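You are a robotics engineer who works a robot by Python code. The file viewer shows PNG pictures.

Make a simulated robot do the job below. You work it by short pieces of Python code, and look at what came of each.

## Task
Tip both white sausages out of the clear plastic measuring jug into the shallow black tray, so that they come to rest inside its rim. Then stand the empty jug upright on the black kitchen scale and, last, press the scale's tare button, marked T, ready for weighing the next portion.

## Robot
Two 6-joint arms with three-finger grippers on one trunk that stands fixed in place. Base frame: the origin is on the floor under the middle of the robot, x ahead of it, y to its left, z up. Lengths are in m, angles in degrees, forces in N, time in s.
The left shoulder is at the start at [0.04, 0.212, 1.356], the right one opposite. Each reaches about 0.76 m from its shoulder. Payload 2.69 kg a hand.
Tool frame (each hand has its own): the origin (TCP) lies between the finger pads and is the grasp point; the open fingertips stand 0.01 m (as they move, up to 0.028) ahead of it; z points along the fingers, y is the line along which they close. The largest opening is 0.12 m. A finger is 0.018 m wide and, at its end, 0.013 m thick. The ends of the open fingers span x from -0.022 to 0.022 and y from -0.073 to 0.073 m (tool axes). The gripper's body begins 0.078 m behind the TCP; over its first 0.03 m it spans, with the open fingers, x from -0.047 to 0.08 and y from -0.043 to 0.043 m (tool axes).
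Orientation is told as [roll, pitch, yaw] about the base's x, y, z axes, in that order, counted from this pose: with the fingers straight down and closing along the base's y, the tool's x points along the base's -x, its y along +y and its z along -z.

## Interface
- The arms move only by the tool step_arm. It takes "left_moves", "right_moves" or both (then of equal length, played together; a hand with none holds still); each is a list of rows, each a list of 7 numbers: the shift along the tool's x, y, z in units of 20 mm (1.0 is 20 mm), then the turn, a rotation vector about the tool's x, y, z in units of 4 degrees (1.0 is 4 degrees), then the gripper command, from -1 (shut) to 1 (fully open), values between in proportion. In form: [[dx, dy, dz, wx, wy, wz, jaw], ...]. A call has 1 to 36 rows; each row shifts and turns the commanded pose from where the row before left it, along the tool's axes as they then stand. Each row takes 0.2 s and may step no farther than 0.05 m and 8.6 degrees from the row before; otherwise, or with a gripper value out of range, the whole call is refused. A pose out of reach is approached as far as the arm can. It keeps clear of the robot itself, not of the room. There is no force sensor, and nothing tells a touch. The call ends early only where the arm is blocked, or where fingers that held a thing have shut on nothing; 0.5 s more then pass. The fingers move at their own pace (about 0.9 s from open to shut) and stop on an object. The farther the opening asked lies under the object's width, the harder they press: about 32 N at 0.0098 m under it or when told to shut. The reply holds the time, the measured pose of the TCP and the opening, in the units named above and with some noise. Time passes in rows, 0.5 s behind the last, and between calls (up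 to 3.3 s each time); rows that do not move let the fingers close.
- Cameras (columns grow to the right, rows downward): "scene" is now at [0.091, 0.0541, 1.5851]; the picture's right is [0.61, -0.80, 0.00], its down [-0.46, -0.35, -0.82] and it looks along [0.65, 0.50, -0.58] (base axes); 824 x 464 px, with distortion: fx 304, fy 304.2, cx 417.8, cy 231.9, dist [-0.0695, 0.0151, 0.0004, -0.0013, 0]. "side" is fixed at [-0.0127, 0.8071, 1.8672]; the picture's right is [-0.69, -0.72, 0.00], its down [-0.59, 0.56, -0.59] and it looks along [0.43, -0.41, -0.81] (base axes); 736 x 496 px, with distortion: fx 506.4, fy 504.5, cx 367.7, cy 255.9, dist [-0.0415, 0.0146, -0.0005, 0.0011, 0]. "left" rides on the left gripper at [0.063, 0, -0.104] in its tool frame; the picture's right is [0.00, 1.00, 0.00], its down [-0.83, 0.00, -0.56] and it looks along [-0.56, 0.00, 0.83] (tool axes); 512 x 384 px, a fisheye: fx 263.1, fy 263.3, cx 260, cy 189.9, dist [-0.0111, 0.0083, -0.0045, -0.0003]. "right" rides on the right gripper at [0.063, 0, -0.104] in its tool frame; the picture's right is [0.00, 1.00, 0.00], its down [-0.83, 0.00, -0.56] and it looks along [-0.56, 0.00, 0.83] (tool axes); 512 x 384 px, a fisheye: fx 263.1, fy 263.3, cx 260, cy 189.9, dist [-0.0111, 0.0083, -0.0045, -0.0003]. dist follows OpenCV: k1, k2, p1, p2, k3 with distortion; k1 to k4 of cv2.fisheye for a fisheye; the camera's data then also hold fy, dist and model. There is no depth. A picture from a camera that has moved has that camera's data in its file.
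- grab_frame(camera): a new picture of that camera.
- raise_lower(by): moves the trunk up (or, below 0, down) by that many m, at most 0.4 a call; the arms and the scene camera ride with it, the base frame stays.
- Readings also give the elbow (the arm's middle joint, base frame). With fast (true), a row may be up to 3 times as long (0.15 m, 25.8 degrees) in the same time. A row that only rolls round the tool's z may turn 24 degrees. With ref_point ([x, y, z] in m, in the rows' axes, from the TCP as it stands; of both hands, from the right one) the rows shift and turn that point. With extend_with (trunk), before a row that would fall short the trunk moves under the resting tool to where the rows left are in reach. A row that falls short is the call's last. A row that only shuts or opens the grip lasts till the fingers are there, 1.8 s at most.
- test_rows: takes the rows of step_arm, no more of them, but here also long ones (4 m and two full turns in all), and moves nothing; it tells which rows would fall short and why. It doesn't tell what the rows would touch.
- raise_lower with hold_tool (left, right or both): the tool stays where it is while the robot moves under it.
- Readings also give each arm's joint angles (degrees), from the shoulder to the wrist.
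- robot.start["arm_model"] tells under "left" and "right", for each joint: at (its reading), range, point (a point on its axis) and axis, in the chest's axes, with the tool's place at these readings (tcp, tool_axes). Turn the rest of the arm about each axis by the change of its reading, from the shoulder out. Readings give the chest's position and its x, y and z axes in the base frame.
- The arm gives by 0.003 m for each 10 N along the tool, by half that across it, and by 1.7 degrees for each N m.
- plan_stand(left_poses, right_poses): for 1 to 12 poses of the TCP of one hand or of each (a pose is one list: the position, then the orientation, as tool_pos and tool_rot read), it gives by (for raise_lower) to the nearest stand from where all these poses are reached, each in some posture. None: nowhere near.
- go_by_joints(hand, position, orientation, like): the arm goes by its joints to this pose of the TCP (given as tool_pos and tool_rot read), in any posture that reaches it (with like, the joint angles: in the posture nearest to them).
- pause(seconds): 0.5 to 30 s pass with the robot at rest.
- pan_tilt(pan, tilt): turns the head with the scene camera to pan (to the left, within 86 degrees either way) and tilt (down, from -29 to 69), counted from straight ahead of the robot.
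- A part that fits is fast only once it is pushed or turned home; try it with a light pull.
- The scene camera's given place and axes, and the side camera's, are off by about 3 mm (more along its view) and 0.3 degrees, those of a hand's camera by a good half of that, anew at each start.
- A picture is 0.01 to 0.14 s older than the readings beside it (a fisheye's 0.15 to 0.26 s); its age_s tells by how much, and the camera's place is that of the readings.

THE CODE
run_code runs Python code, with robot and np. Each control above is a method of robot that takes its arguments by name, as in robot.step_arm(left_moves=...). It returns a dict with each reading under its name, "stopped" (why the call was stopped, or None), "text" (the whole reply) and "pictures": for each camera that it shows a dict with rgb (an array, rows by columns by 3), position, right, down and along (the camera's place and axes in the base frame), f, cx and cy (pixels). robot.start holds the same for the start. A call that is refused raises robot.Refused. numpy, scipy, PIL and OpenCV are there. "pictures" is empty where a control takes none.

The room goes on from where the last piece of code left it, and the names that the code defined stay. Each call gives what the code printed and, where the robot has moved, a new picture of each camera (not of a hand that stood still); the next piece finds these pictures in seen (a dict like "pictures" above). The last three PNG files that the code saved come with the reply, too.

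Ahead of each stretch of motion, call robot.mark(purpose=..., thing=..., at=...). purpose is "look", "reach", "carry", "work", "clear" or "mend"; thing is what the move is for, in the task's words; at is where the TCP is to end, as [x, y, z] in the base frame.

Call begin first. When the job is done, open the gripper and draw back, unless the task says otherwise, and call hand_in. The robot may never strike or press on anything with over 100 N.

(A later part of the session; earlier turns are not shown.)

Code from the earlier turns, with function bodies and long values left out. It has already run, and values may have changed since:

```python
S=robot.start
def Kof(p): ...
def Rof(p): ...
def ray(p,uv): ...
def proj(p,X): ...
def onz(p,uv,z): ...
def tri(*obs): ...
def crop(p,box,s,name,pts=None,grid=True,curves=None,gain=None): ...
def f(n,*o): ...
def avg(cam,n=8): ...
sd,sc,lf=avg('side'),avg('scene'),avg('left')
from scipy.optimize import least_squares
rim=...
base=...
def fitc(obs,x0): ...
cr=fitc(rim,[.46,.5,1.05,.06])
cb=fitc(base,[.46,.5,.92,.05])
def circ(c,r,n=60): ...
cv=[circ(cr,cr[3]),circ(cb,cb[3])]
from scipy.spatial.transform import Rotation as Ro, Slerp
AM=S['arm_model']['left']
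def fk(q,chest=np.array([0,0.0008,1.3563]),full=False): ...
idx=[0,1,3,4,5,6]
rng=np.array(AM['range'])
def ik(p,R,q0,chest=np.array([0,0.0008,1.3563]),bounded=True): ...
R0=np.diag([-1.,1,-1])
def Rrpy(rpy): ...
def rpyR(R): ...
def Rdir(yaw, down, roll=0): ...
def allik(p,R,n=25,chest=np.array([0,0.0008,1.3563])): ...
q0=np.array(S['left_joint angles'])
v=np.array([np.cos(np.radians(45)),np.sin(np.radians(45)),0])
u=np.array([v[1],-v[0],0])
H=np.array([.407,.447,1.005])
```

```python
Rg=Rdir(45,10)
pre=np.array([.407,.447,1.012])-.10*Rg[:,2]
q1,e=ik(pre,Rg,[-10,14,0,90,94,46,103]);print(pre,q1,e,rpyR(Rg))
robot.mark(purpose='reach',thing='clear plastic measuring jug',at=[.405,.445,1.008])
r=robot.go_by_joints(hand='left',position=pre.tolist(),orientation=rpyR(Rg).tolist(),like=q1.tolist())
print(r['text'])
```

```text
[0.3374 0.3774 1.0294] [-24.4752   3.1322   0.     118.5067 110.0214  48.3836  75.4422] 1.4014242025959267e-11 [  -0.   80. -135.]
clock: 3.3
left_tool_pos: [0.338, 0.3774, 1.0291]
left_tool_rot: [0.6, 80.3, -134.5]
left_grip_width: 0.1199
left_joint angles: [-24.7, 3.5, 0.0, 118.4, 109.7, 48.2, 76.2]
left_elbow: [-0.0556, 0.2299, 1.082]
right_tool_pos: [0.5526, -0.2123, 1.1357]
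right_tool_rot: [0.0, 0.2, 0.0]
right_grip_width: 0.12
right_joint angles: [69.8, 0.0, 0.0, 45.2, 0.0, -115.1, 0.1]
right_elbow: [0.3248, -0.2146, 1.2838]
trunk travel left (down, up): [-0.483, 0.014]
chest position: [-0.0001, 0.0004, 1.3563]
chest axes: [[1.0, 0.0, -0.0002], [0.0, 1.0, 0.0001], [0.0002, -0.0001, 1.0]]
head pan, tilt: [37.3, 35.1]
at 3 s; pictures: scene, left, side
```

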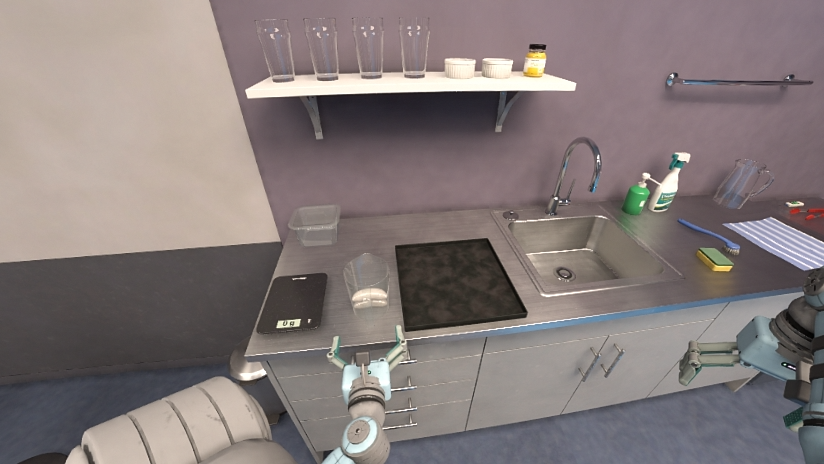

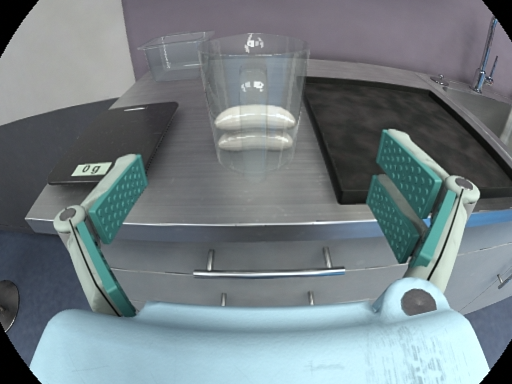

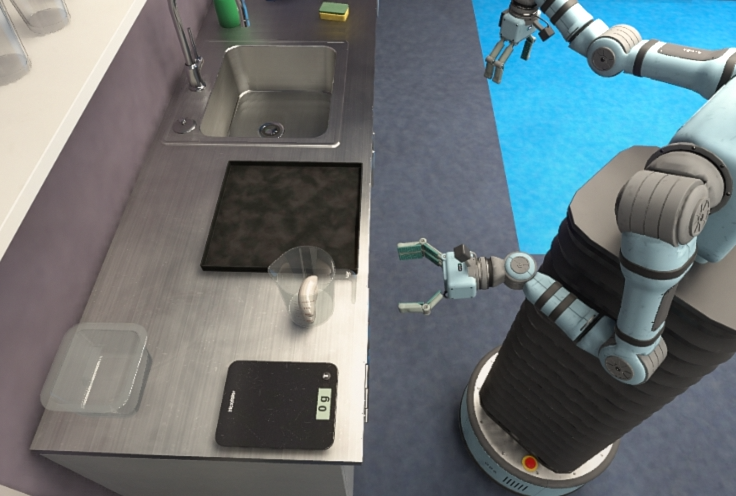

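```python
sd2,sc2,lf2=avg('side',5),avg('scene',5),avg('left',5)
hl=np.array([[.407,.447,.943],[.407,.447,1.04],[.432,.472,1.04]])
crop(lf2,(185,20,325,200),6,'a.png',gain=(70,2.2))
crop(lf2,(185,20,325,200),6,'b.png',gain=(70,2.2),curves=cv+[hl+u*.01,hl-u*.01])
crop(sc2,(330,240,410,345),10,'c.png',gain=(70,2.2))
```

```text
at 3 s; pictures: a.png, b.png, c.png
```

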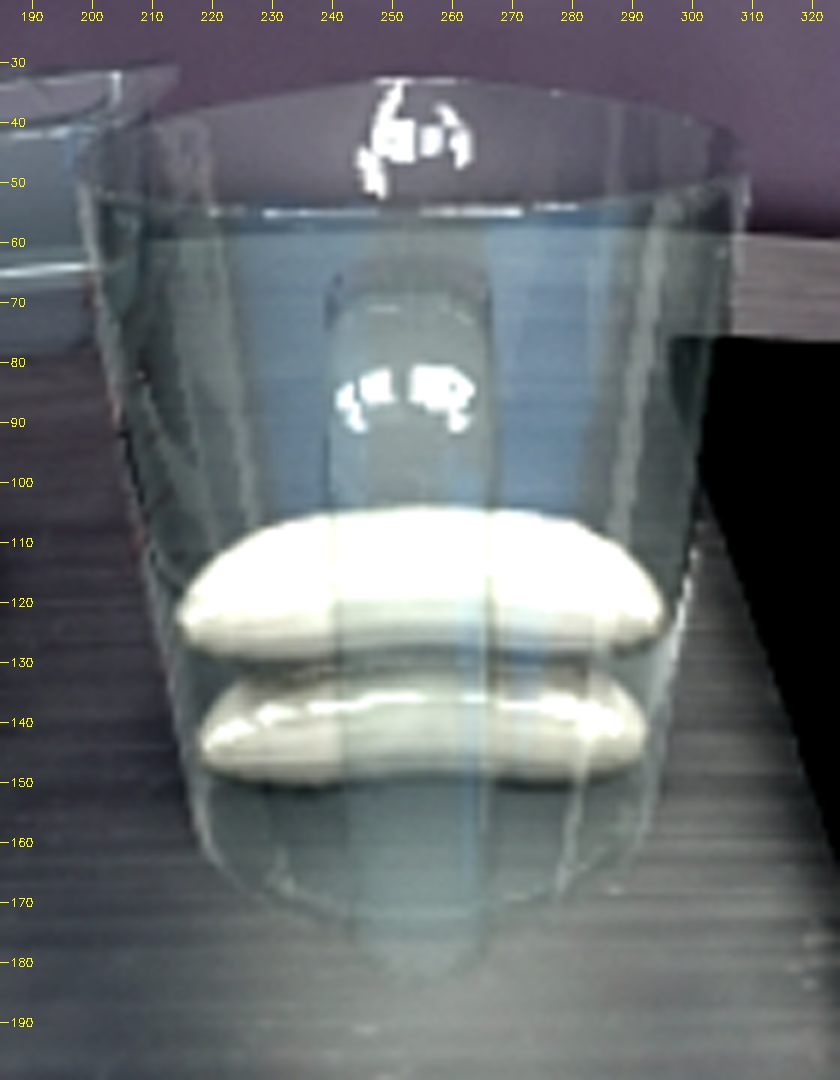

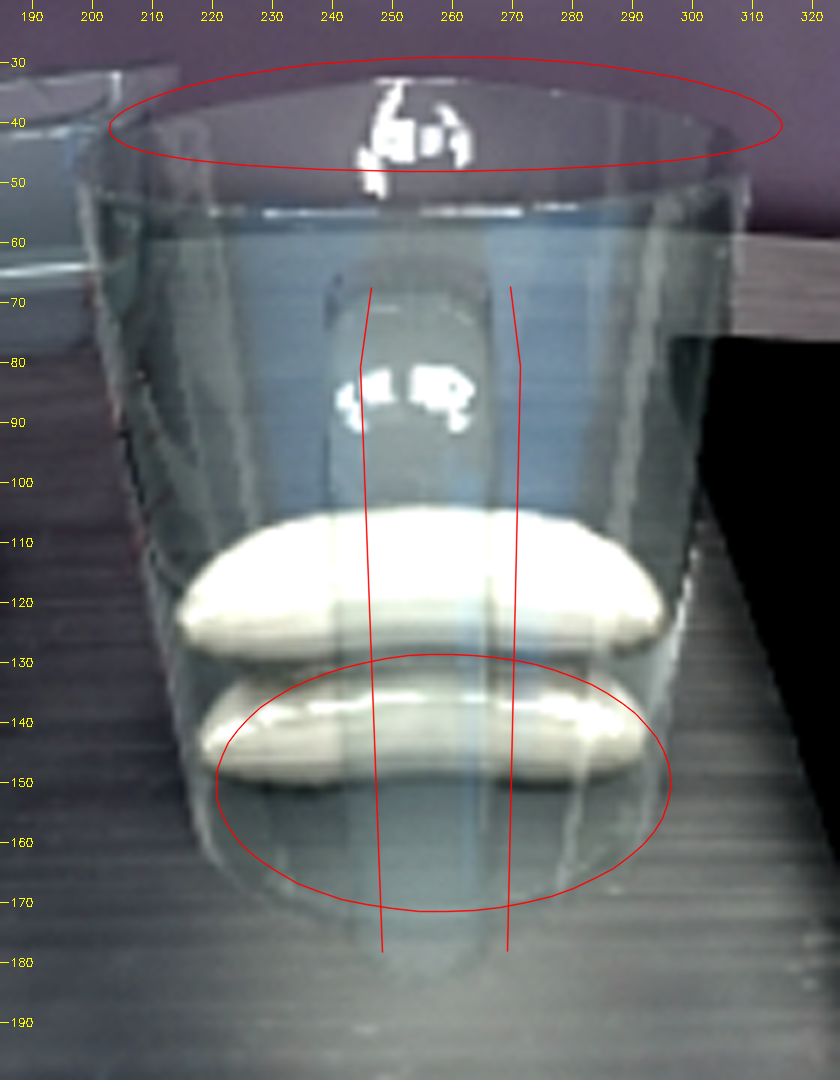

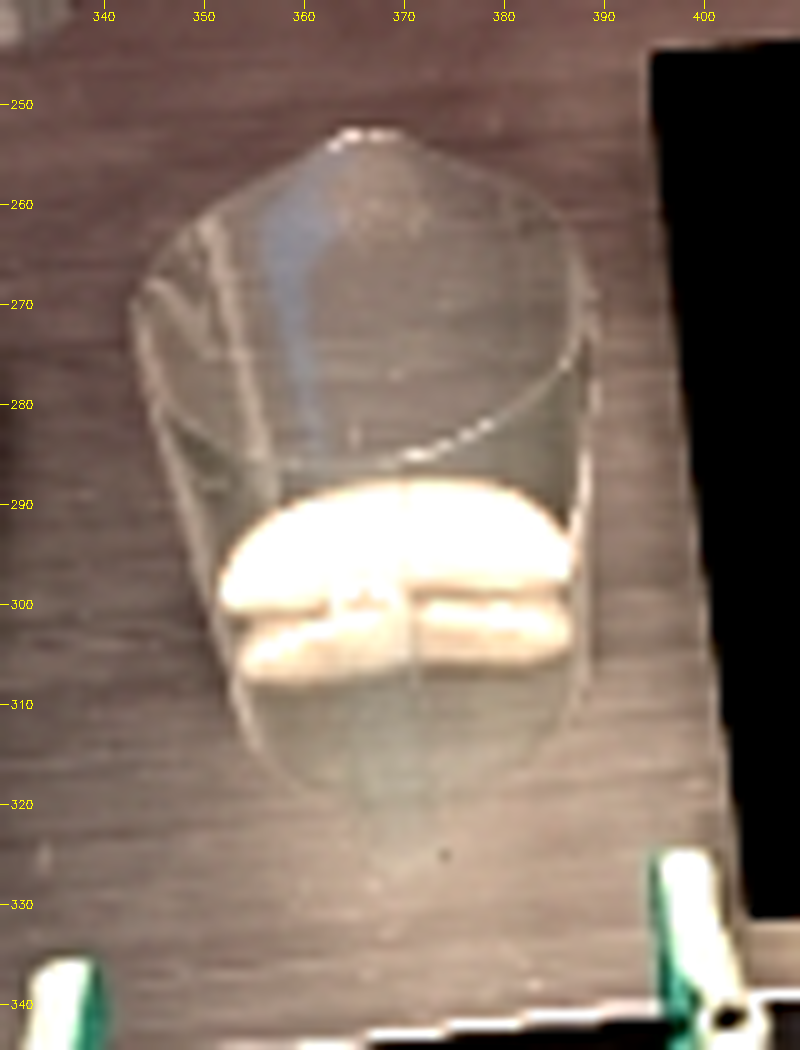

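```python
print({k:v_ for k,v_ in lf2.items() if k!='rgb'})
a=f('handle end',(sd,(353,303.3)),(lf2,(254.7,183)),(sc2,(369,326.7)))
b=f('handle end2',(sd,(353,303.3)),(lf2,(254.7,183)))
c=f('handle corner',(sd,(351.5,273.5)),(lf2,(253,90)))
d=f('spout',(sd,(267.8,268.8)),(lf2,(254,33)),(sc2,(366,253)))
e=f('rim at handle',(sd,(334.5,270.5)),(lf2,(253,55)),(sc2,(365,286)))
g=f('disp b',(sd,(328.8,419.5)),(lf2,(71,176)),(sc2,(275.8,327.5)))
h=f('corner',(sd,(361.7,461.7)),(lf2,(25,218)),(sc2,(244,355.3)))
for X in (a,b,c,d,e): print('v',X@v,'u',X@u)
# handle edges on the vertical plane through the handle
def onplane(p,uv,n,k):
    o,dd=ray(p,uv);return o+dd*(k-o@n)/(dd@n)
u0=-.031
for uv in [(351,290),(355.8,290),(350.7,300),(355.2,300),(334,285),(340,268.7),(340,279.7)]:
    X=onplane(sd,uv,u,u0);print(uv,'v',X@v,'z',X[2])
for uv in [(239.3,100),(267,100),(243.5,165),(265.7,165)]:
    X=onplane(lf2,uv,v,.604);print(uv,'u',X@u,'z',X[2])
for uv in [(197.5,48),(309.5,47),(216,150),(295,148)]:
    X=onplane(lf2,uv,v,.693);print(uv,'u',X@u,'z',X[2])
p=np.array(r['left_tool_pos']);R=Rrpy(r['left_tool_rot'])
tips=[p+R@np.array(x) for x in [(.022,.06,.01),(-.022,.06,.01),(.009,-.06,.01),(-.009,-.06,.01),(0,0,0)]]
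crop(sd2,(385,225,465,325),10,'a.png',pts=proj(sd2,tips))
crop(lf2,(40,100,500,330),2,'b.png',pts=proj(lf2,tips))
```

```text
{'position': array([0.2729, 0.3119, 1.1077]), 'right': array([ 0.7034, -0.7108, -0.0025]), 'down': array([-0.4899, -0.4822, -0.7262]), 'along': array([ 0.515 ,  0.5119, -0.6875]), 'f': 263.1, 'cx': 260.0, 'cy': 189.9, 'fy': 263.3, 'dist': array([-0.0111,  0.0083, -0.0045, -0.0003]), 'model': 'fisheye', 'age_s': 0.21}
handle end [0.407  0.451  0.9385] [0.0014 0.0033 0.0026]
handle end2 [0.4068 0.4501 0.9367] [0.0021 0.0021]
handle corner [0.4098 0.4474 1.0357] [0.0069 0.0069]
spout [0.5243 0.5651 1.053 ] [0.0046 0.0055 0.001 ]
rim at handle [0.4316 0.4734 1.0543] [0.0038 0.0041 0.0009]
disp b [0.2569 0.6491 0.9273] [0.0018 0.0058 0.0042]
corner [0.1635 0.6532 0.9089] [0.0012 0.0054 0.0043]
v 0.6066719378455907 u -0.031131743497336394
v 0.6059231837768275 u -0.030594198279472448
v 0.606082449732426 u -0.026607774066396174
v 0.7702654609353939 u -0.02884777666394192
v 0.6399223535220454 u -0.029540213768396446
(351, 290) v 0.6094898832001846 z 0.9938859613331837
(355.8, 290) v 0.5997117232787991 z 0.9942820557981529
(350.7, 300) v 0.6111836674281409 z 0.9543644439197669
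(355.2, 300) v 0.6017295248326358 z 0.9547663997186542
(334, 285) v 0.6431796191438443 z 1.0113889137867302
(340, 268.7) v 0.628520892041094 z 1.069748554519156
(340, 279.7) v 0.6302303666364282 z 1.0312975681277843
(239.3, 100) u -0.04287576690774469 z 1.0237343297894541
(267, 100) u -0.021324122070660645 z 1.023487037664941
(243.5, 165) u -0.04208050021750668 z 0.9589315256828856
(265.7, 165) u -0.021692498938165744 z 0.9587625608528287
(197.5, 48) u -0.09200773704849016 z 1.0490601067285485
(309.5, 47) u 0.025620127631249837 z 1.0486546869839926
(216, 150) u -0.08367122956452333 z 0.9147708254379897
(295, 148) u 0.01856766843956022 z 0.9170687089561748
at 3 s; pictures: a.png, b.png
```

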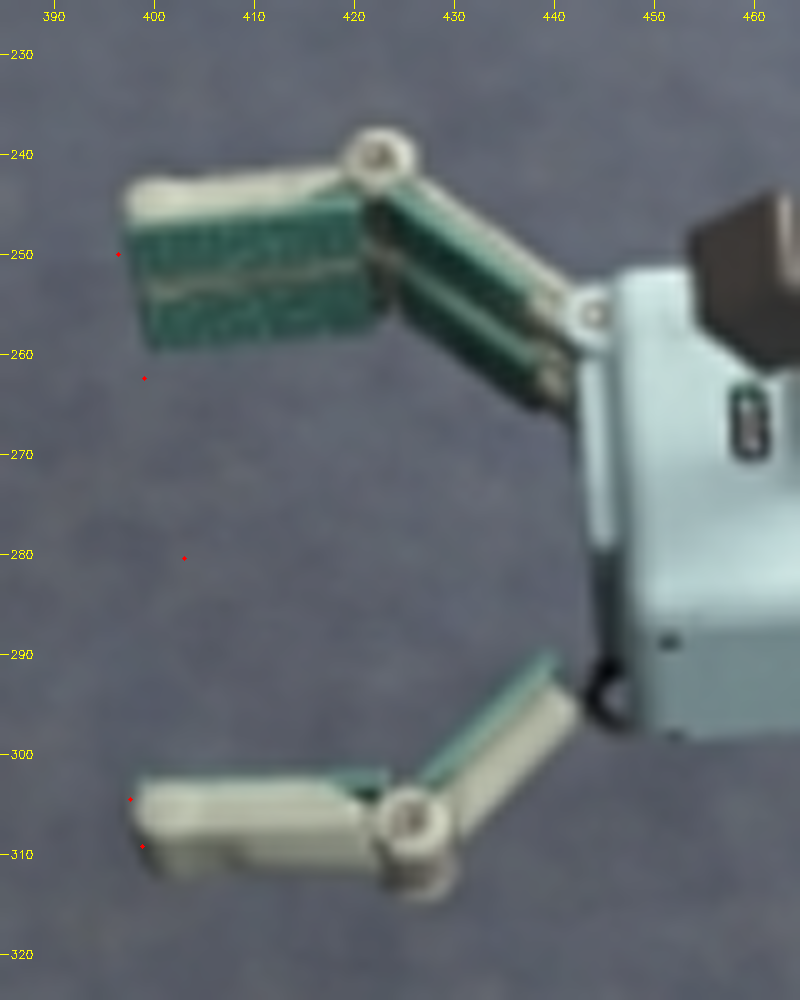

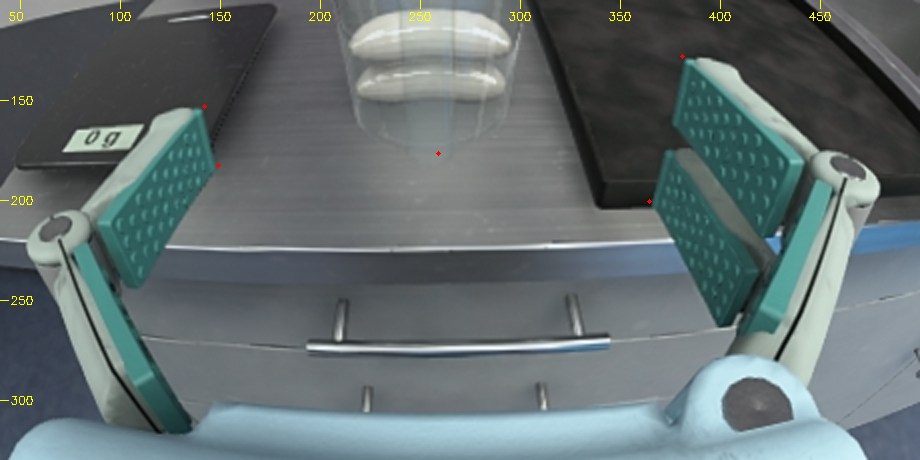

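```python
def W(uu,vv,z): return u*uu+v*vv+np.array([0,0,z])
cmd=[pre.copy(),Rg.copy()]
def mkrows(poses,start=None):
    p,R=start or cmd;rows=[]
    for p2,R2,j in poses:
        rows.append([*(R.T@(p2-p)/.02),*(np.degrees(Ro.from_matrix(R.T@R2).as_rotvec())/4),float(j)]);p,R=p2,R2
    return [[float(x) for x in w] for w in rows]
def seg(p0,R0_,p1,R1,n,j0,j1=None,ease=True):
    j1=j0 if j1 is None else j1;rv=Ro.from_matrix(R0_.T@R1).as_rotvec();out=[]
    for i in range(1,n+1):
        s=i/n
        if ease: s=.5*s+.5*(3*s*s-2*s**3)
        out.append((p0+(p1-p0)*s,R0_@Ro.from_rotvec(rv*s).as_matrix(),j0+(j1-j0)*i/n))
    return out
def show(r):
    p=np.array(r['left_tool_pos']);R=Rrpy(r['left_tool_rot'])
    print('stopped',r['stopped'],'clock',r['clock'],'pos',p,'u,v',round(p@u,4),round(p@v,4),'grip',r['left_grip_width'],'q',r['left_joint angles'],'chest',r['chest position'])
    print(' err',p-cmd[0],np.degrees(Ro.from_matrix(cmd[1].T@R).as_rotvec()))
def run(poses,**k):
    global r
    r=robot.step_arm(left_moves=mkrows(poses),**k)
    cmd[0],cmd[1]=poses[-1][0].copy(),poses[-1][1].copy();show(r)
    if r['stopped']: print(r['text'])
    return r
G=W(-.032,.602,1.008)
ps=seg(cmd[0],cmd[1],G,Rg,6,1,0)+[(G,Rg,-1)]
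print(robot.test_rows(left_moves=mkrows(ps))['text'])
robot.mark(purpose='reach',thing='clear plastic measuring jug',at=G.tolist())
run(ps)
```

```text
every row is in reach
stopped None clock 5.6 pos [0.4028 0.4505 1.0072] u,v -0.0337 0.6034 grip 0.0212 q [-11.7, 17.9, 0.0, 100.9, 119.7, 48.8, 82.8] chest [-0.0003, 0.0006, 1.3563]
 err [-0.0003  0.0022 -0.0008] [-0.0939  0.0002  0.0695]
at 6 s; pictures: scene, left, side
```

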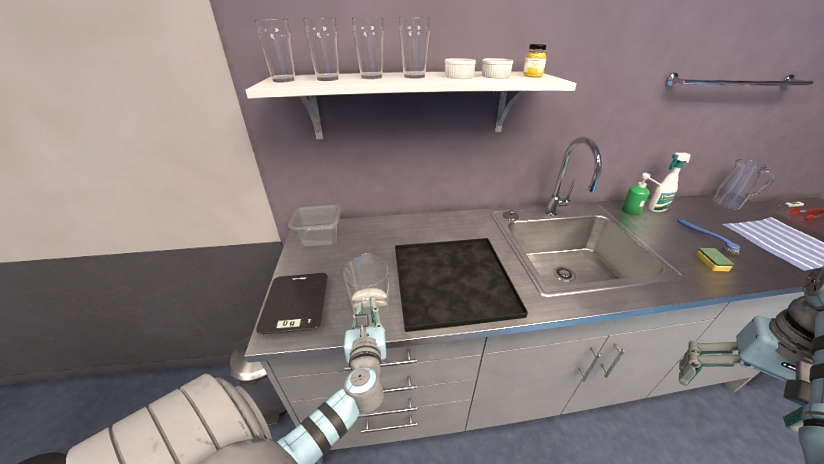

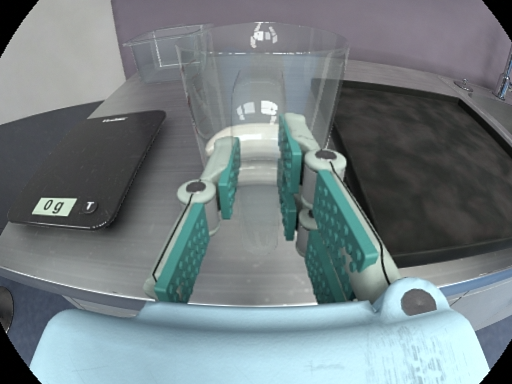

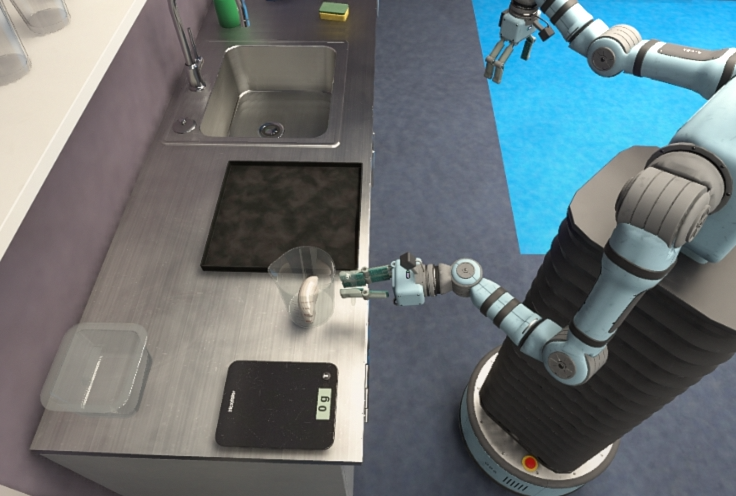

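```python
lfG=seen['left'];sdG=seen['side']
JC=W(-.033,.696,0)
def totool(X,p=G,R=Rg): return (np.atleast_2d(X)-p)@R
rimT=totool(circ([JC[0],JC[1],1.051],.0585));baseT=totool(circ([JC[0],JC[1],.910],.05))
axT=np.array([0,0,.0955])
def pourpose(phi,uu,zz,yaw=40,vv=.77):
    R=Rdir(yaw,10,phi);return W(uu,vv,zz)-R@axT,R
A,RA=pourpose(0,.13,1.052)
def bez(pts,s):
    pts=[np.array(x,float) for x in pts]
    while len(pts)>1: pts=[a+(b-a)*s for a,b in zip(pts[:-1],pts[1:])]
    return pts[0]
def sm(s): s=min(max(s,0),1);return 3*s*s-2*s**3
carry=[]
n=10
for i in range(1,n+1):
    s=.5*i/n+.5*sm(i/n)
    carry.append((bez([G,G+[0,0,.07],G+[0,0,.075]+u*.02,A],s),Rdir(45-5*sm((s-.2)/.8),10),-1))
pour=[]
phis=[6,14,22,30,38,46,54,62,70,77,84,90,95,100,104,108,112,116,120,124,128,132,135]
for ph in phis:
    pour.append((*pourpose(ph,np.interp(ph,[0,80,135],[.13,.12,.16]),np.interp(ph,[0,55,110,135],[1.052,1.05,1.033,1.04])),-1))
q=np.array(r['left_joint angles'])
for p,R,j in carry+pour:
    q,e=ik(p,R,q);rm=rimT@R.T+p;bs=baseT@R.T+p;k=rm[:,2].argmin()
    print(np.round(q),round(e,4),'lip',round(rm[k]@u,3),round(rm[k]@v,3),round(rm[k,2],3),'base low',round(bs[:,2].min(),3),'base umax',round((bs@u).max(),3))
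t=robot.test_rows(left_moves=mkrows(carry+pour))['text'];print(t)
if t.startswith('every'):
    robot.mark(purpose='carry',thing='clear plastic measuring jug',at=A.tolist())
    run(carry)
```

```text
[-12.  18.   0. 104. 122.  51.  79.] 0.0 lip 0.009 0.737 1.064 base low 0.923 base umax 0.017
[-12.  19.   0. 107. 125.  53.  76.] 0.0 lip 0.01 0.738 1.079 base low 0.938 base umax 0.019
[-11.  20.   0. 110. 128.  55.  72.] 0.0 lip 0.014 0.739 1.093 base low 0.952 base umax 0.023
[ -9.  20.   0. 112. 130.  56.  69.] 0.0 lip 0.023 0.741 1.105 base low 0.964 base umax 0.031
[ -7.  19.   0. 112. 132.  55.  66.] 0.0 lip 0.039 0.745 1.113 base low 0.972 base umax 0.046
[ -3.  17.   0. 110. 133.  54.  63.] 0.0 lip 0.061 0.753 1.117 base low 0.976 base umax 0.068
[  1.  14.   0. 105. 132.  52.  60.] 0.0 lip 0.089 0.765 1.118 base low 0.977 base umax 0.095
[  7.  11.   0.  98. 130.  49.  59.] 0.0 lip 0.119 0.779 1.117 base low 0.976 base umax 0.125
[ 13.   9.   0.  90. 127.  46.  60.] 0.0 lip 0.149 0.794 1.114 base low 0.973 base umax 0.154
[ 18.   6.   0.  82. 123.  44.  63.] 0.0 lip 0.174 0.808 1.112 base low 0.971 base umax 0.179
[ 18.   7.   0.  82. 123.  44.  57.] 0.0 lip 0.192 0.766 1.105 base low 0.966 base umax 0.17
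[ 18.   7.   0.  83. 123.  44.  49.] 0.0 lip 0.198 0.763 1.096 base low 0.961 base umax 0.157
[ 18.   7.   0.  83. 123.  44.  41.] 0.0 lip 0.202 0.761 1.085 base low 0.957 base umax 0.143
[ 18.   7.   0.  83. 124.  44.  33.] 0.0 lip 0.205 0.759 1.074 base low 0.956 base umax 0.129
[ 18.   7.   0.  83. 124.  44.  25.] 0.0 lip 0.206 0.757 1.063 base low 0.956 base umax 0.116
[ 18.   7.   0.  83. 124.  44.  17.] 0.0 lip 0.206 0.755 1.051 base low 0.958 base umax 0.102
[ 17.   7.   0.  83. 124.  44.   9.] 0.0 lip 0.204 0.753 1.04 base low 0.962 base umax 0.089
[ 17.   7.   0.  83. 124.  44.   2.] 0.0 lip 0.201 0.757 1.027 base low 0.966 base umax 0.078
[ 17.   8.   0.  83. 123.  44.  -6.] 0.0 lip 0.196 0.756 1.013 base low 0.97 base umax 0.067
[ 17.   8.   0.  82. 123.  43. -12.] 0.0 lip 0.191 0.755 1.002 base low 0.976 base umax 0.06
[ 17.   7.   0.  81. 122.  43. -18.] 0.0 lip 0.187 0.754 0.992 base low 0.982 base umax 0.058
[ 18.   7.   0.  80. 121.  43. -24.] 0.0 lip 0.186 0.753 0.984 base low 0.988 base umax 0.062
[ 18.   6.   0.  79. 120.  42. -28.] 0.0 lip 0.185 0.753 0.977 base low 0.993 base umax 0.067
[ 19.   6.   0.  78. 119.  42. -32.] 0.0 lip 0.184 0.758 0.971 base low 0.999 base umax 0.073
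[ 19.   5.   0.  77. 118.  42. -35.] 0.0 lip 0.183 0.758 0.966 base low 1.004 base umax 0.08
[ 20.   5.   0.  76. 117.  42. -39.] 0.0 lip 0.18 0.758 0.962 base low 1.008 base umax 0.087
[ 20.   5.   0.  75. 116.  42. -43.] 0.0 lip 0.178 0.758 0.959 base low 1.014 base umax 0.094
[ 21.   4.   0.  75. 116.  42. -47.] 0.0 lip 0.176 0.758 0.958 base low 1.022 base umax 0.102
[ 21.   4.   0.  75. 116.  42. -51.] 0.0 lip 0.173 0.758 0.958 base low 1.029 base umax 0.11
[ 22.   4.   0.  74. 116.  42. -55.] 0.0 lip 0.173 0.764 0.957 base low 1.037 base umax 0.119
[ 22.   3.   0.  74. 115.  42. -59.] 0.0 lip 0.17 0.764 0.957 base low 1.044 base umax 0.128
[ 22.   3.   0.  74. 115.  42. -63.] 0.0 lip 0.168 0.765 0.957 base low 1.051 base umax 0.137
[ 23.   3.   0.  73. 115.  42. -66.] 0.0 lip 0.166 0.765 0.958 base low 1.056 base umax 0.143
every row is in reach
stopped None clock 8.2 pos [0.5648 0.3917 1.0684] u,v 0.1224 0.6763 grip 0.0212 q [18.7, 6.5, 0.0, 82.7, 124.2, 44.8, 61.6] chest [0.0003, 0.0011, 1.3563]
 err [ 0.0004 -0.0004 -0.0002] [ 0.2113 -0.599   0.1299]
at 8 s; pictures: scene, left, side
```

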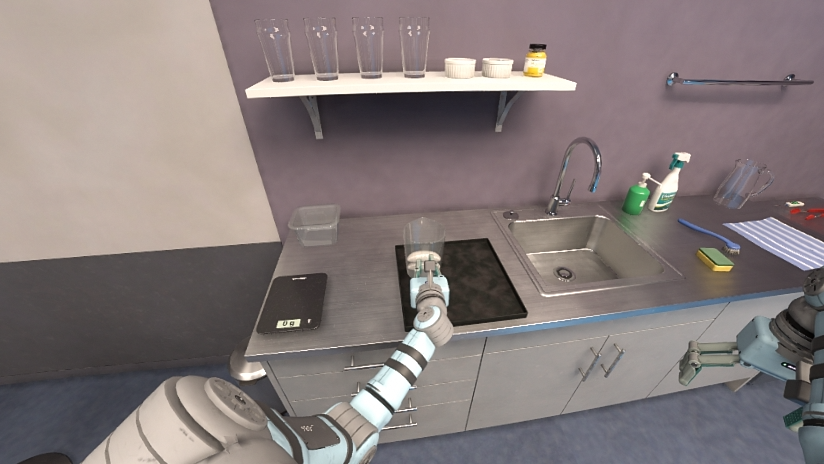

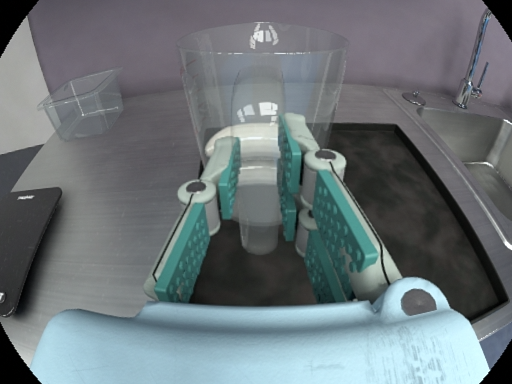

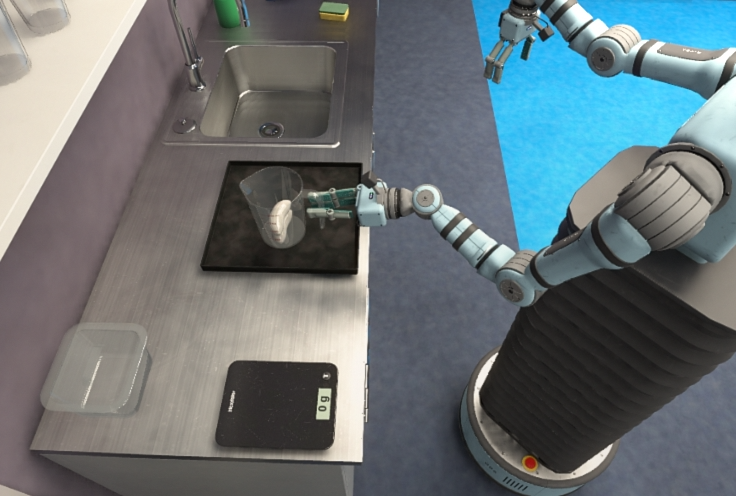

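```python
robot.mark(purpose='work',thing='white sausages',at=pour[-1][0].tolist())
run(pour)
a1=robot.grab_frame(camera='side')['pictures']['side'];a2=robot.grab_frame(camera='scene')['pictures']['scene']
crop(a1,(190,140,420,290),4,'a.png');crop(a2,(380,210,540,350),6,'b.png')
```

```text
stopped None clock 13.5 pos [0.5868 0.3706 1.0555] u,v 0.1529 0.677 grip 0.0212 q [22.9, 2.7, 0.0, 72.8, 114.2, 42.1, -65.2] chest [0.0003, 0.0009, 1.3563]
 err [ 0.0012 -0.0003 -0.0011] [-0.0728 -0.1662 -0.0784]
at 13 s; pictures: scene, left, side, a.png, b.png
```

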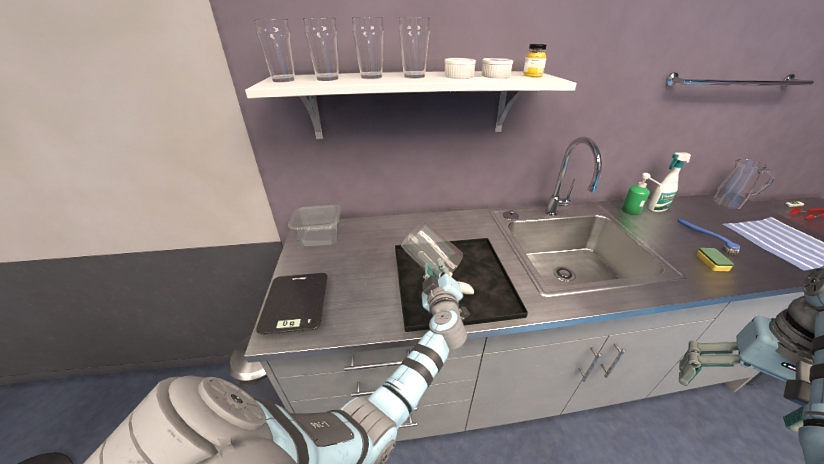

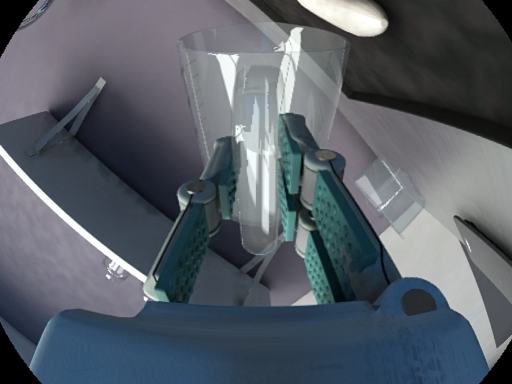

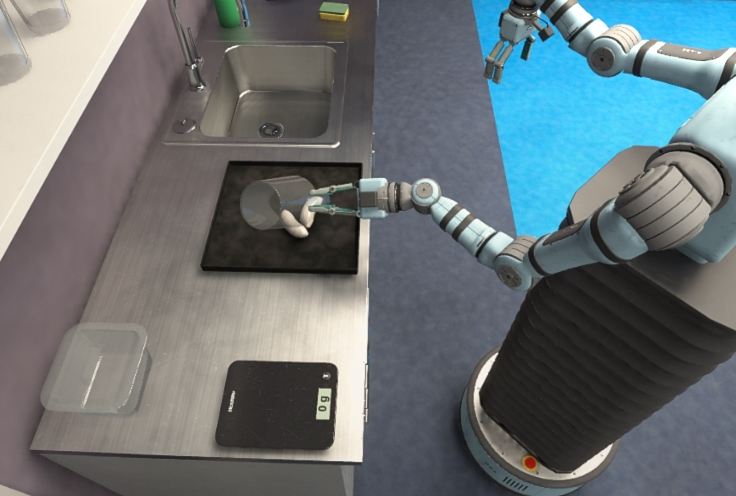

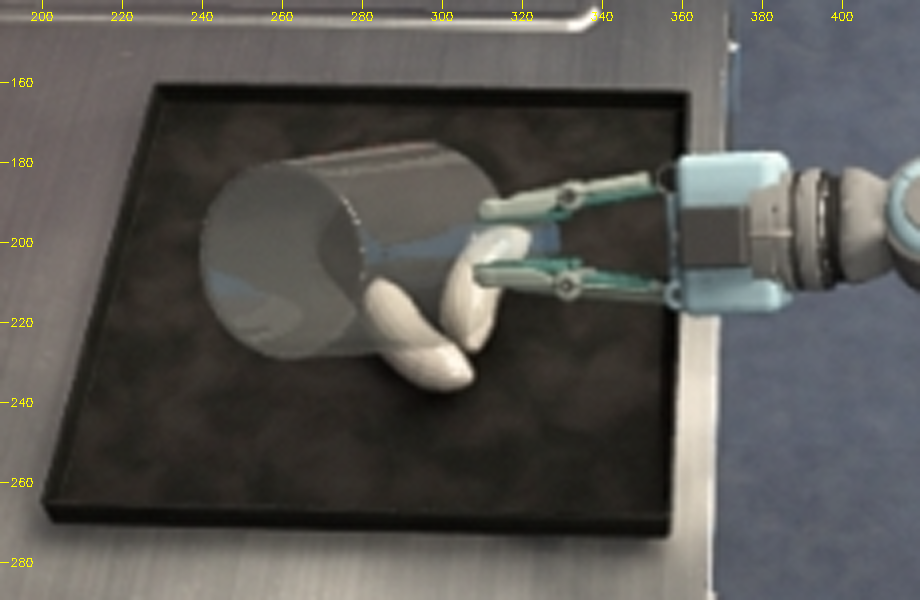

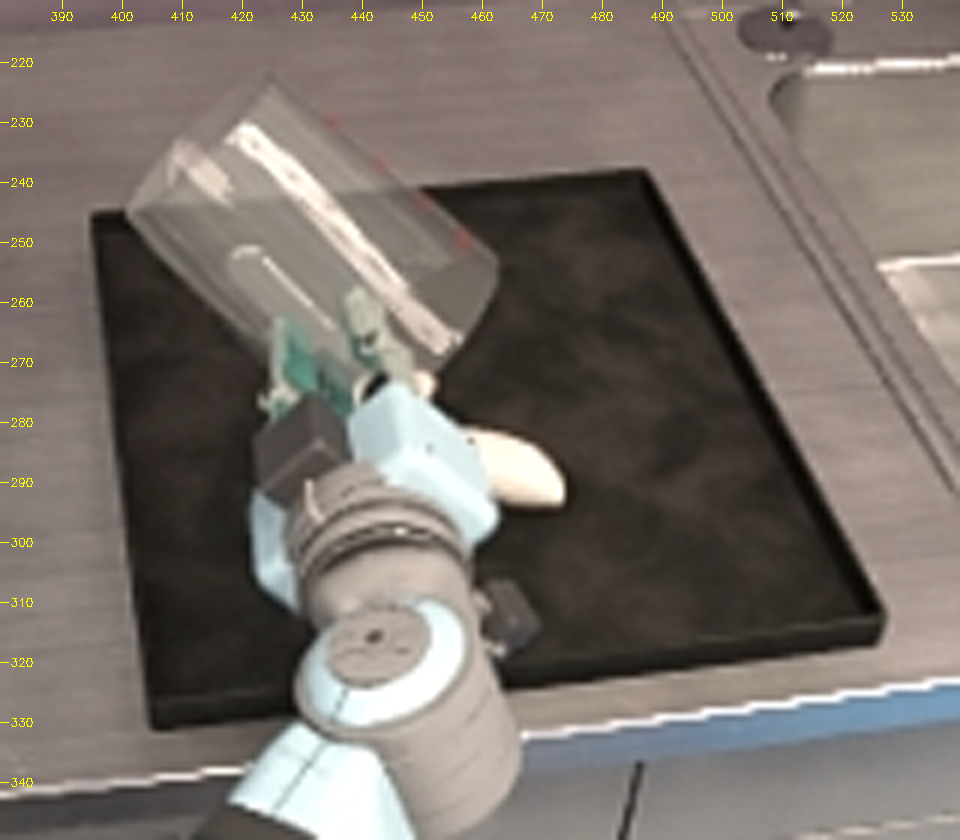

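```python
crop(lfG,(0,100,180,240),6,'a.png',gain=(0,1.6))
crop(sc2,(245,262,340,345),10,'b.png',gain=(0,1.6))
crop(sd2,(205,350,350,460),7,'c.png',gain=(0,1.4))
```

```text
at 13 s; pictures: a.png, b.png, c.png
```

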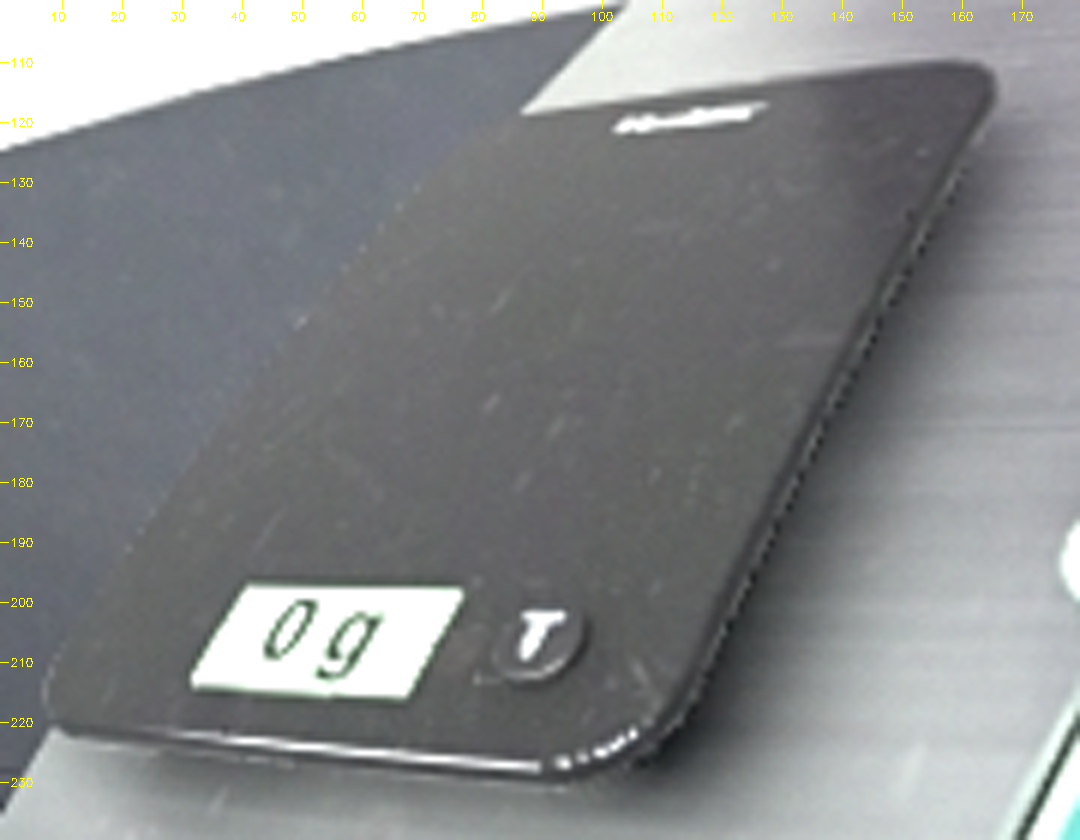

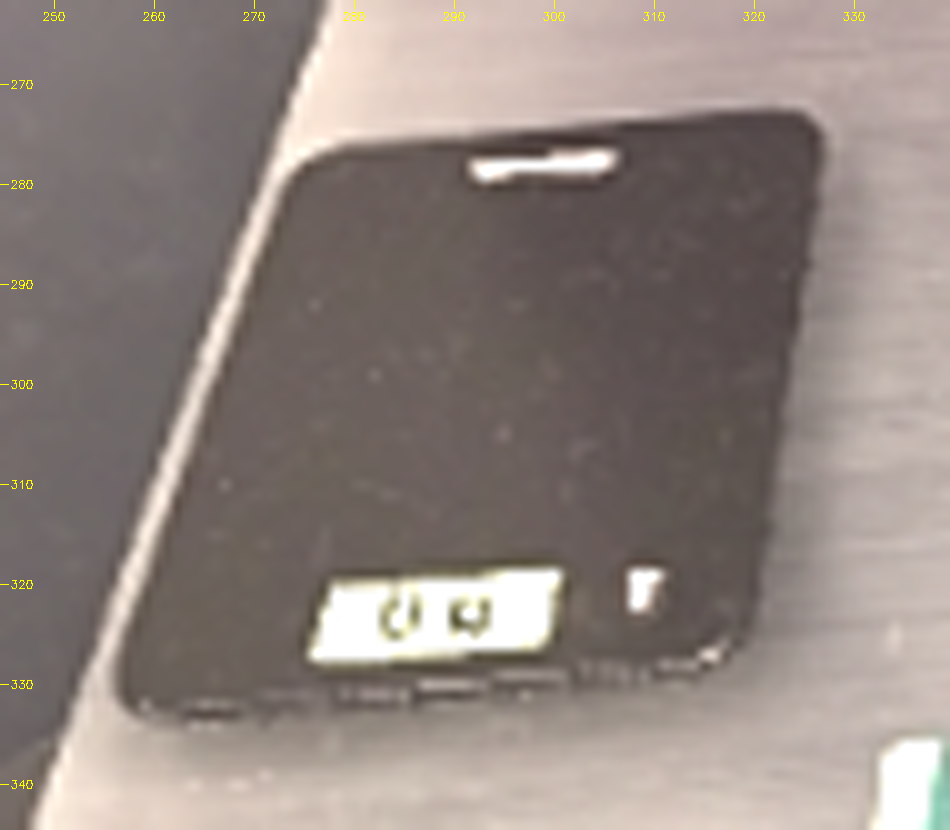

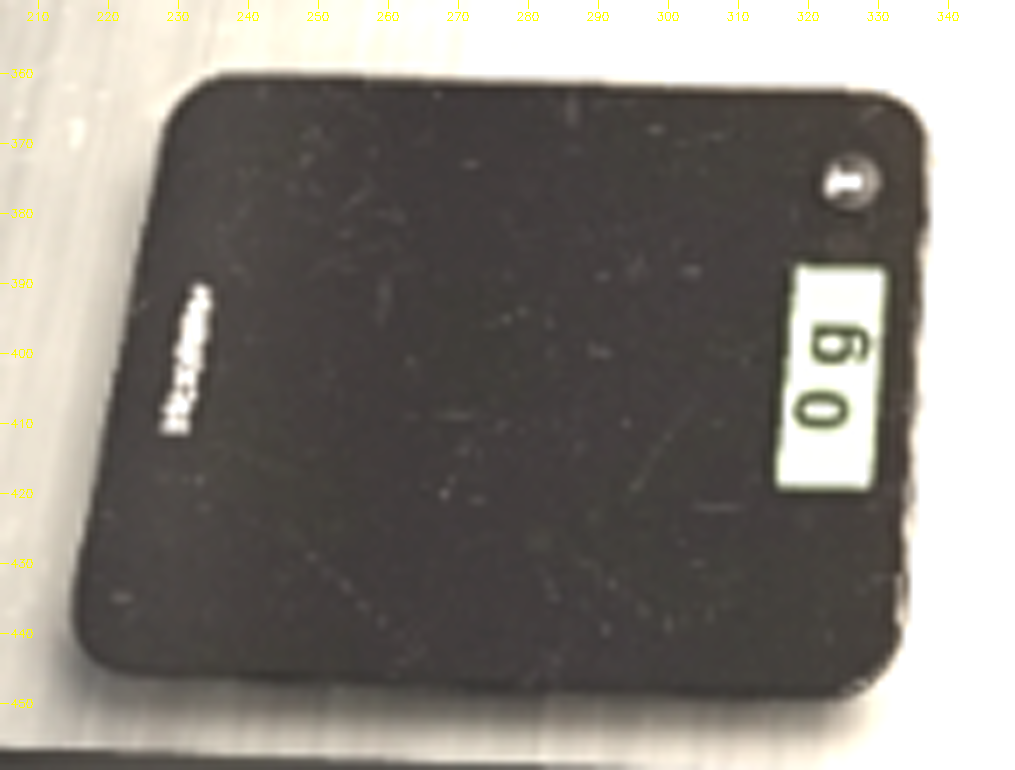

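```python
def sfix(p):
    p=dict(p);p['cx']=367.7+.7;p['cy']=255.9-2.5;return p
sdc=sfix(sd2)
def g(n,*o):
    X,e=tri(*o);print(n,X,'u,v',round(X@u,4),round(X@v,4),np.round(e,4));return X
for nm,a_,b_,c_,d_ in [('d fr',(331,388),(299.5,326),(67.8,216),(417.8,102.7)),('d fl',(328.8,419.5),(275.5,327.7),(31.3,214),(440.8,83.3)),
   ('d br',(318,387.5),(300.8,318.5),(77,197.8),(424,112.5)),('d bl',(315.3,419),(277.8,319.8),(41,197.3),(445.5,93.3)),('T',(325.7,375.5),(309,320.5),(89.7,205),(411.7,116.8))]:
    g(nm,(sdc,a_),(sc2,b_),(lfG,c_),(lf,d_));g('   hand only',(lfG,c_),(lf,d_));g('   side+hand',(lfG,c_),(sdc,a_))
g('corner',(sdc,(361.7,461.7)),(lf2,(25,218)),(sc2,(244,355.3)),(lf,(443,32)))
g('logo',(sdc,(231.3,400.7)),(sc2,(299,278)),(lfG,(114,119.3)))
for uv in [(285,361),(335.5,405),(275,447.5),(221,401)]:
    X=onz(sdc,uv,.926);print(X@u,X@v)
# counter front edge height from the hand camera
for uv in [(260,222),(160,223.5),(360,220)]:
    X=onplane(lf2,uv,v,.5795);print('edge',X)
for uv in [(369.5,200),(367.3,290),(363,430)]:
    X=onz(sdc,uv,.908);print('edge v',X@v,X@u)
cur=seen['left'];p=np.array(r['left_tool_pos']);R=Rrpy(r['left_tool_rot'])
crop(cur,(160,0,370,270),4,'a.png',curves=[rimT@R.T+p,baseT@R.T+p])
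crop(lfG,(160,0,370,270),4,'b.png',curves=[rimT@Rg.T+G,baseT@Rg.T+G])
```

```text
d fr [0.2999 0.6091 0.9269] u,v -0.2186 0.6428 [0.0008 0.0034 0.0011 0.0027]
   hand only [0.2985 0.6105 0.9261] u,v -0.2206 0.6427 [0.0014 0.0014]
   side+hand [0.2995 0.61   0.9275] u,v -0.2196 0.6431 [0.0002 0.0002]
d fl [0.2566 0.6527 0.9273] u,v -0.2801 0.643 [0.0008 0.003  0.0004 0.0022]
   hand only [0.2553 0.6537 0.9262] u,v -0.2817 0.6427 [0.0009 0.0009]
   side+hand [0.2561 0.6533 0.9271] u,v -0.2808 0.6431 [0. 0.]
d br [0.3167 0.6268 0.9276] u,v -0.2192 0.6672 [0.0009 0.0035 0.0011 0.0035]
   hand only [0.3149 0.6284 0.9265] u,v -0.2217 0.667 [0.0017 0.0017]
   side+hand [0.3167 0.6276 0.9284] u,v -0.2199 0.6677 [0.0003 0.0003]
d bl [0.2741 0.67   0.9276] u,v -0.2799 0.6676 [0.001  0.0039 0.0009 0.0038]
   hand only [0.2723 0.6691 0.9275] u,v -0.2806 0.6657 [0.002 0.002]
   side+hand [0.2737 0.671  0.9279] u,v -0.2809 0.668 [0.0001 0.0001]
T [0.3258 0.6006 0.9298] u,v -0.1943 0.6551 [0.001  0.003  0.0011 0.0024]
   hand only [0.3249 0.601  0.9297] u,v -0.1952 0.6547 [0.0016 0.0016]
   side+hand [0.3254 0.6014 0.9303] u,v -0.1952 0.6554 [0.0007 0.0007]
corner [0.1619 0.6565 0.9067] u,v -0.3497 0.5787 [0.0012 0.0049 0.0054 0.002 ]
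logo [0.4109 0.7645 0.9281] u,v -0.25 0.8311 [0.0007 0.0014 0.001 ]
-0.16546700954466556 0.738734985062725
-0.2524652193415245 0.6323418397844929
-0.3343769498513724 0.7369106312397798
-0.2512457877345602 0.8513804885255208
edge [0.3905 0.429  0.9069]
edge [0.3162 0.5034 0.9027]
edge [0.4642 0.3554 0.9066]
edge v 0.5807113933842702 0.28685000441528524
edge v 0.5791755411842955 0.01725917421880513
edge v 0.579188352154854 -0.2928813174479593
at 13 s; pictures: a.png, b.png
```

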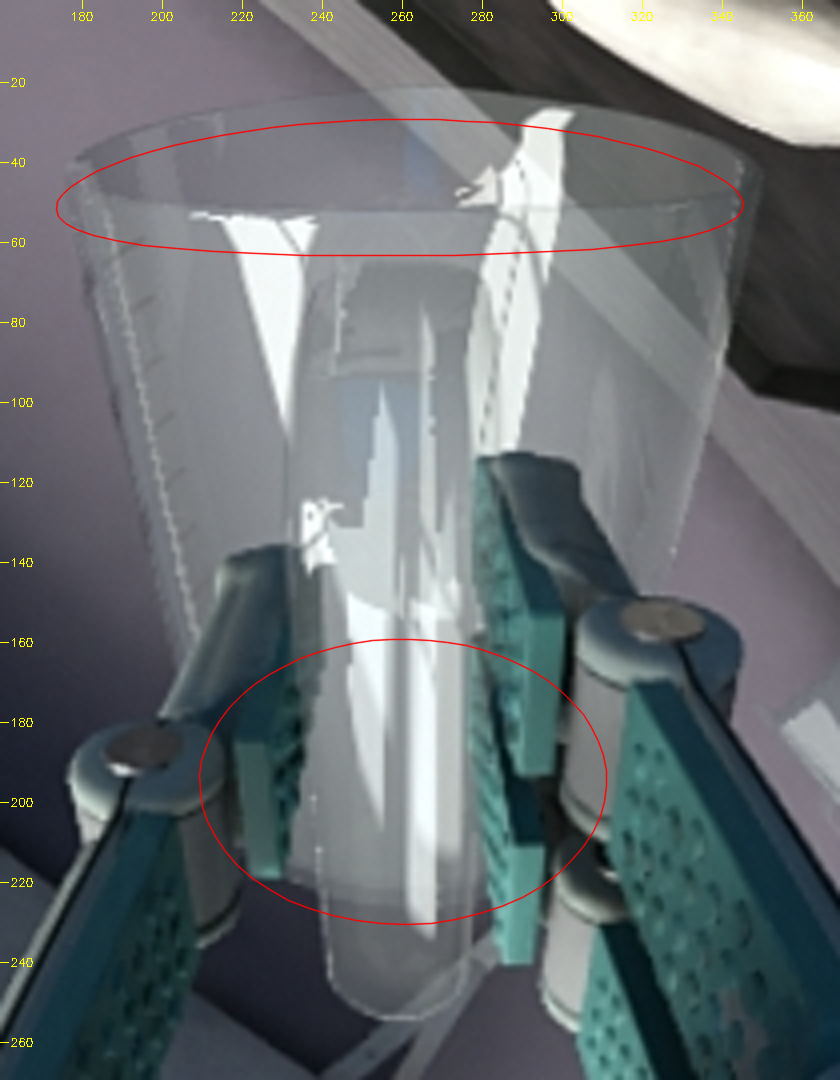

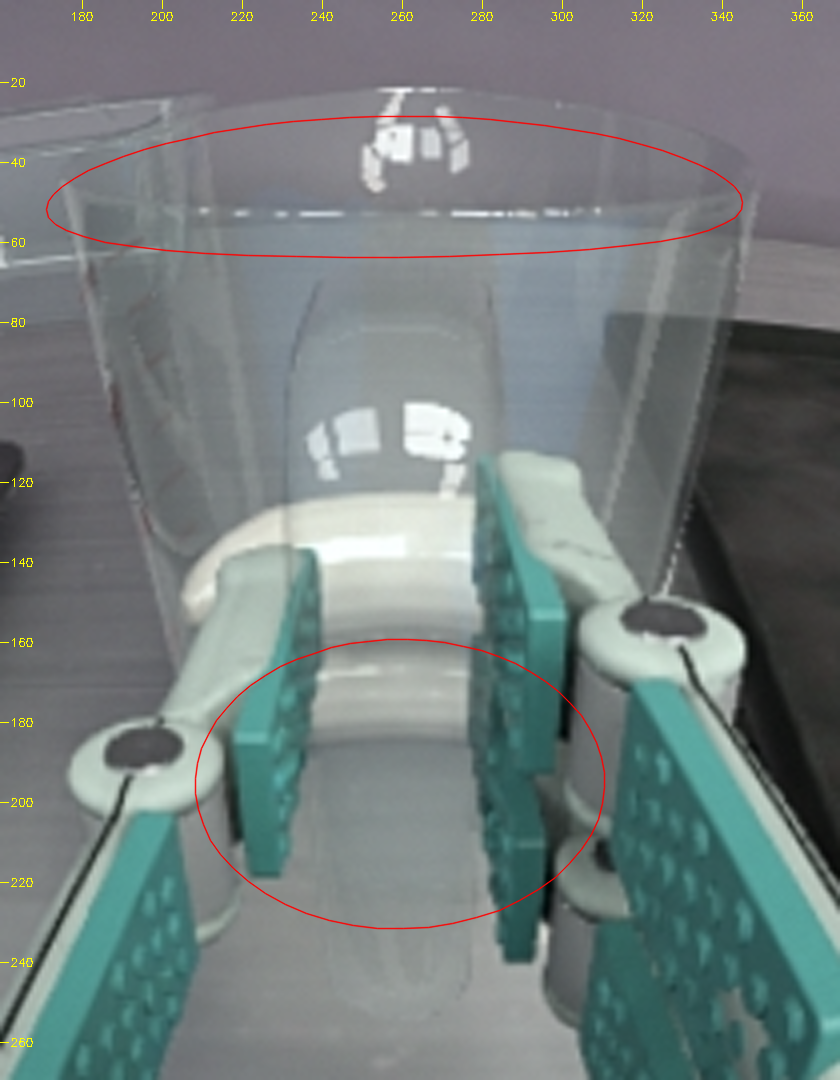

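```python
jbT=totool(W(-.031,.696,.910))[0]
qn=np.array(r['left_joint angles'])
for yaw in (35,40,45,50):
    R=Rdir(yaw,10);p=W(-.25,.755,.9285)-R@jbT
    q,e=ik(p,R,[-25,45,0,87,120,56,110]);print('place',yaw,p,np.round(q),round(e,4))
tipT=np.array([-.022,.005,.028]);TB=W(-.1948,.655,.9305)
for yaw in (30,40,45,55):
  for dn in (35,45,55):
    R=Rdir(yaw,dn);p=TB-R@tipT
    q,e=ik(p,R,[-25,45,0,87,140,56,110]);q2,e2=ik(p+[0,0,.03],R,q);print('press',yaw,dn,np.round(q),round(e,4),np.round(q2),round(e2,4))
```

```text
place 35 [0.2795 0.6575 1.0265] [-49.  66.   0.  83. 108.  46. 159.] 0.0
place 40 [0.2844 0.651  1.0265] [-46.  64.   0.  87. 118.  48. 147.] 0.0
place 45 [0.2899 0.6449 1.0265] [-42.  61.   0.  91. 126.  51. 136.] 0.0
place 50 [0.2959 0.6393 1.0265] [-37.  58.   0.  93. 132.  54. 126.] 0.0
press 30 35 [-43.  69.   0.  91. 151.  25. 117.] 0.0 [-64.  90.   0.  96. 142.  39. 150.] 0.0041
press 30 45 [-53.  85.   0.  91. 164.  22. 124.] 0.0072 [-56.  91.   0.  93. 164.  26. 130.] 0.0158
press 30 55 [-66. 102.   0.  85. 164.  14. 145.] 0.002 [-62. 100.   0.  84. 164.  10. 141.] 0.0245
press 40 35 [-37.  64.   0.  95. 164.  37. 104.] 0.0015 [-49.  79.   0. 101. 163.  43. 123.] 0.0
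press 40 45 [-66.  99.   0.  95. 164.  33. 148.] 0.0113 [-64.  98.   0.  97. 164.  37. 146.] 0.0158
press 40 55 [-66. 101.   0.  87. 164.  17. 152.] 0.0197 [-66. 103.   0.  86. 164.  18. 153.] 0.0327
press 45 35 [-34.  60.   0.  96. 164.  42. 101.] 0.0069 [-46.  75.   0. 102. 164.  47. 119.] 0.0092
press 45 45 [-66.  98.   0.  96. 164.  35. 151.] 0.0203 [-66.  99.   0.  98. 164.  41. 151.] 0.0216
press 45 55 [-66. 101.   0.  88. 164.  19. 155.] 0.0289 [-66. 102.   0.  87. 164.  21. 156.] 0.0388
press 55 35 [-25.  51.   0.  97. 164.  55.  94.] 0.0121 [-29.  57.   0. 102. 164.  59. 100.] 0.0204
press 55 45 [-24.  50.   0.  95. 164.  53.  93.] 0.0465 [-66.  98.   0.  99. 164.  44. 157.] 0.0409
press 55 55 [-66. 100.   0.  88. 164.  22. 162.] 0.0477 [-66. 101.   0.  89. 164.  24. 163.] 0.0542
at 13 s; pictures: none, as the robot has not moved
```

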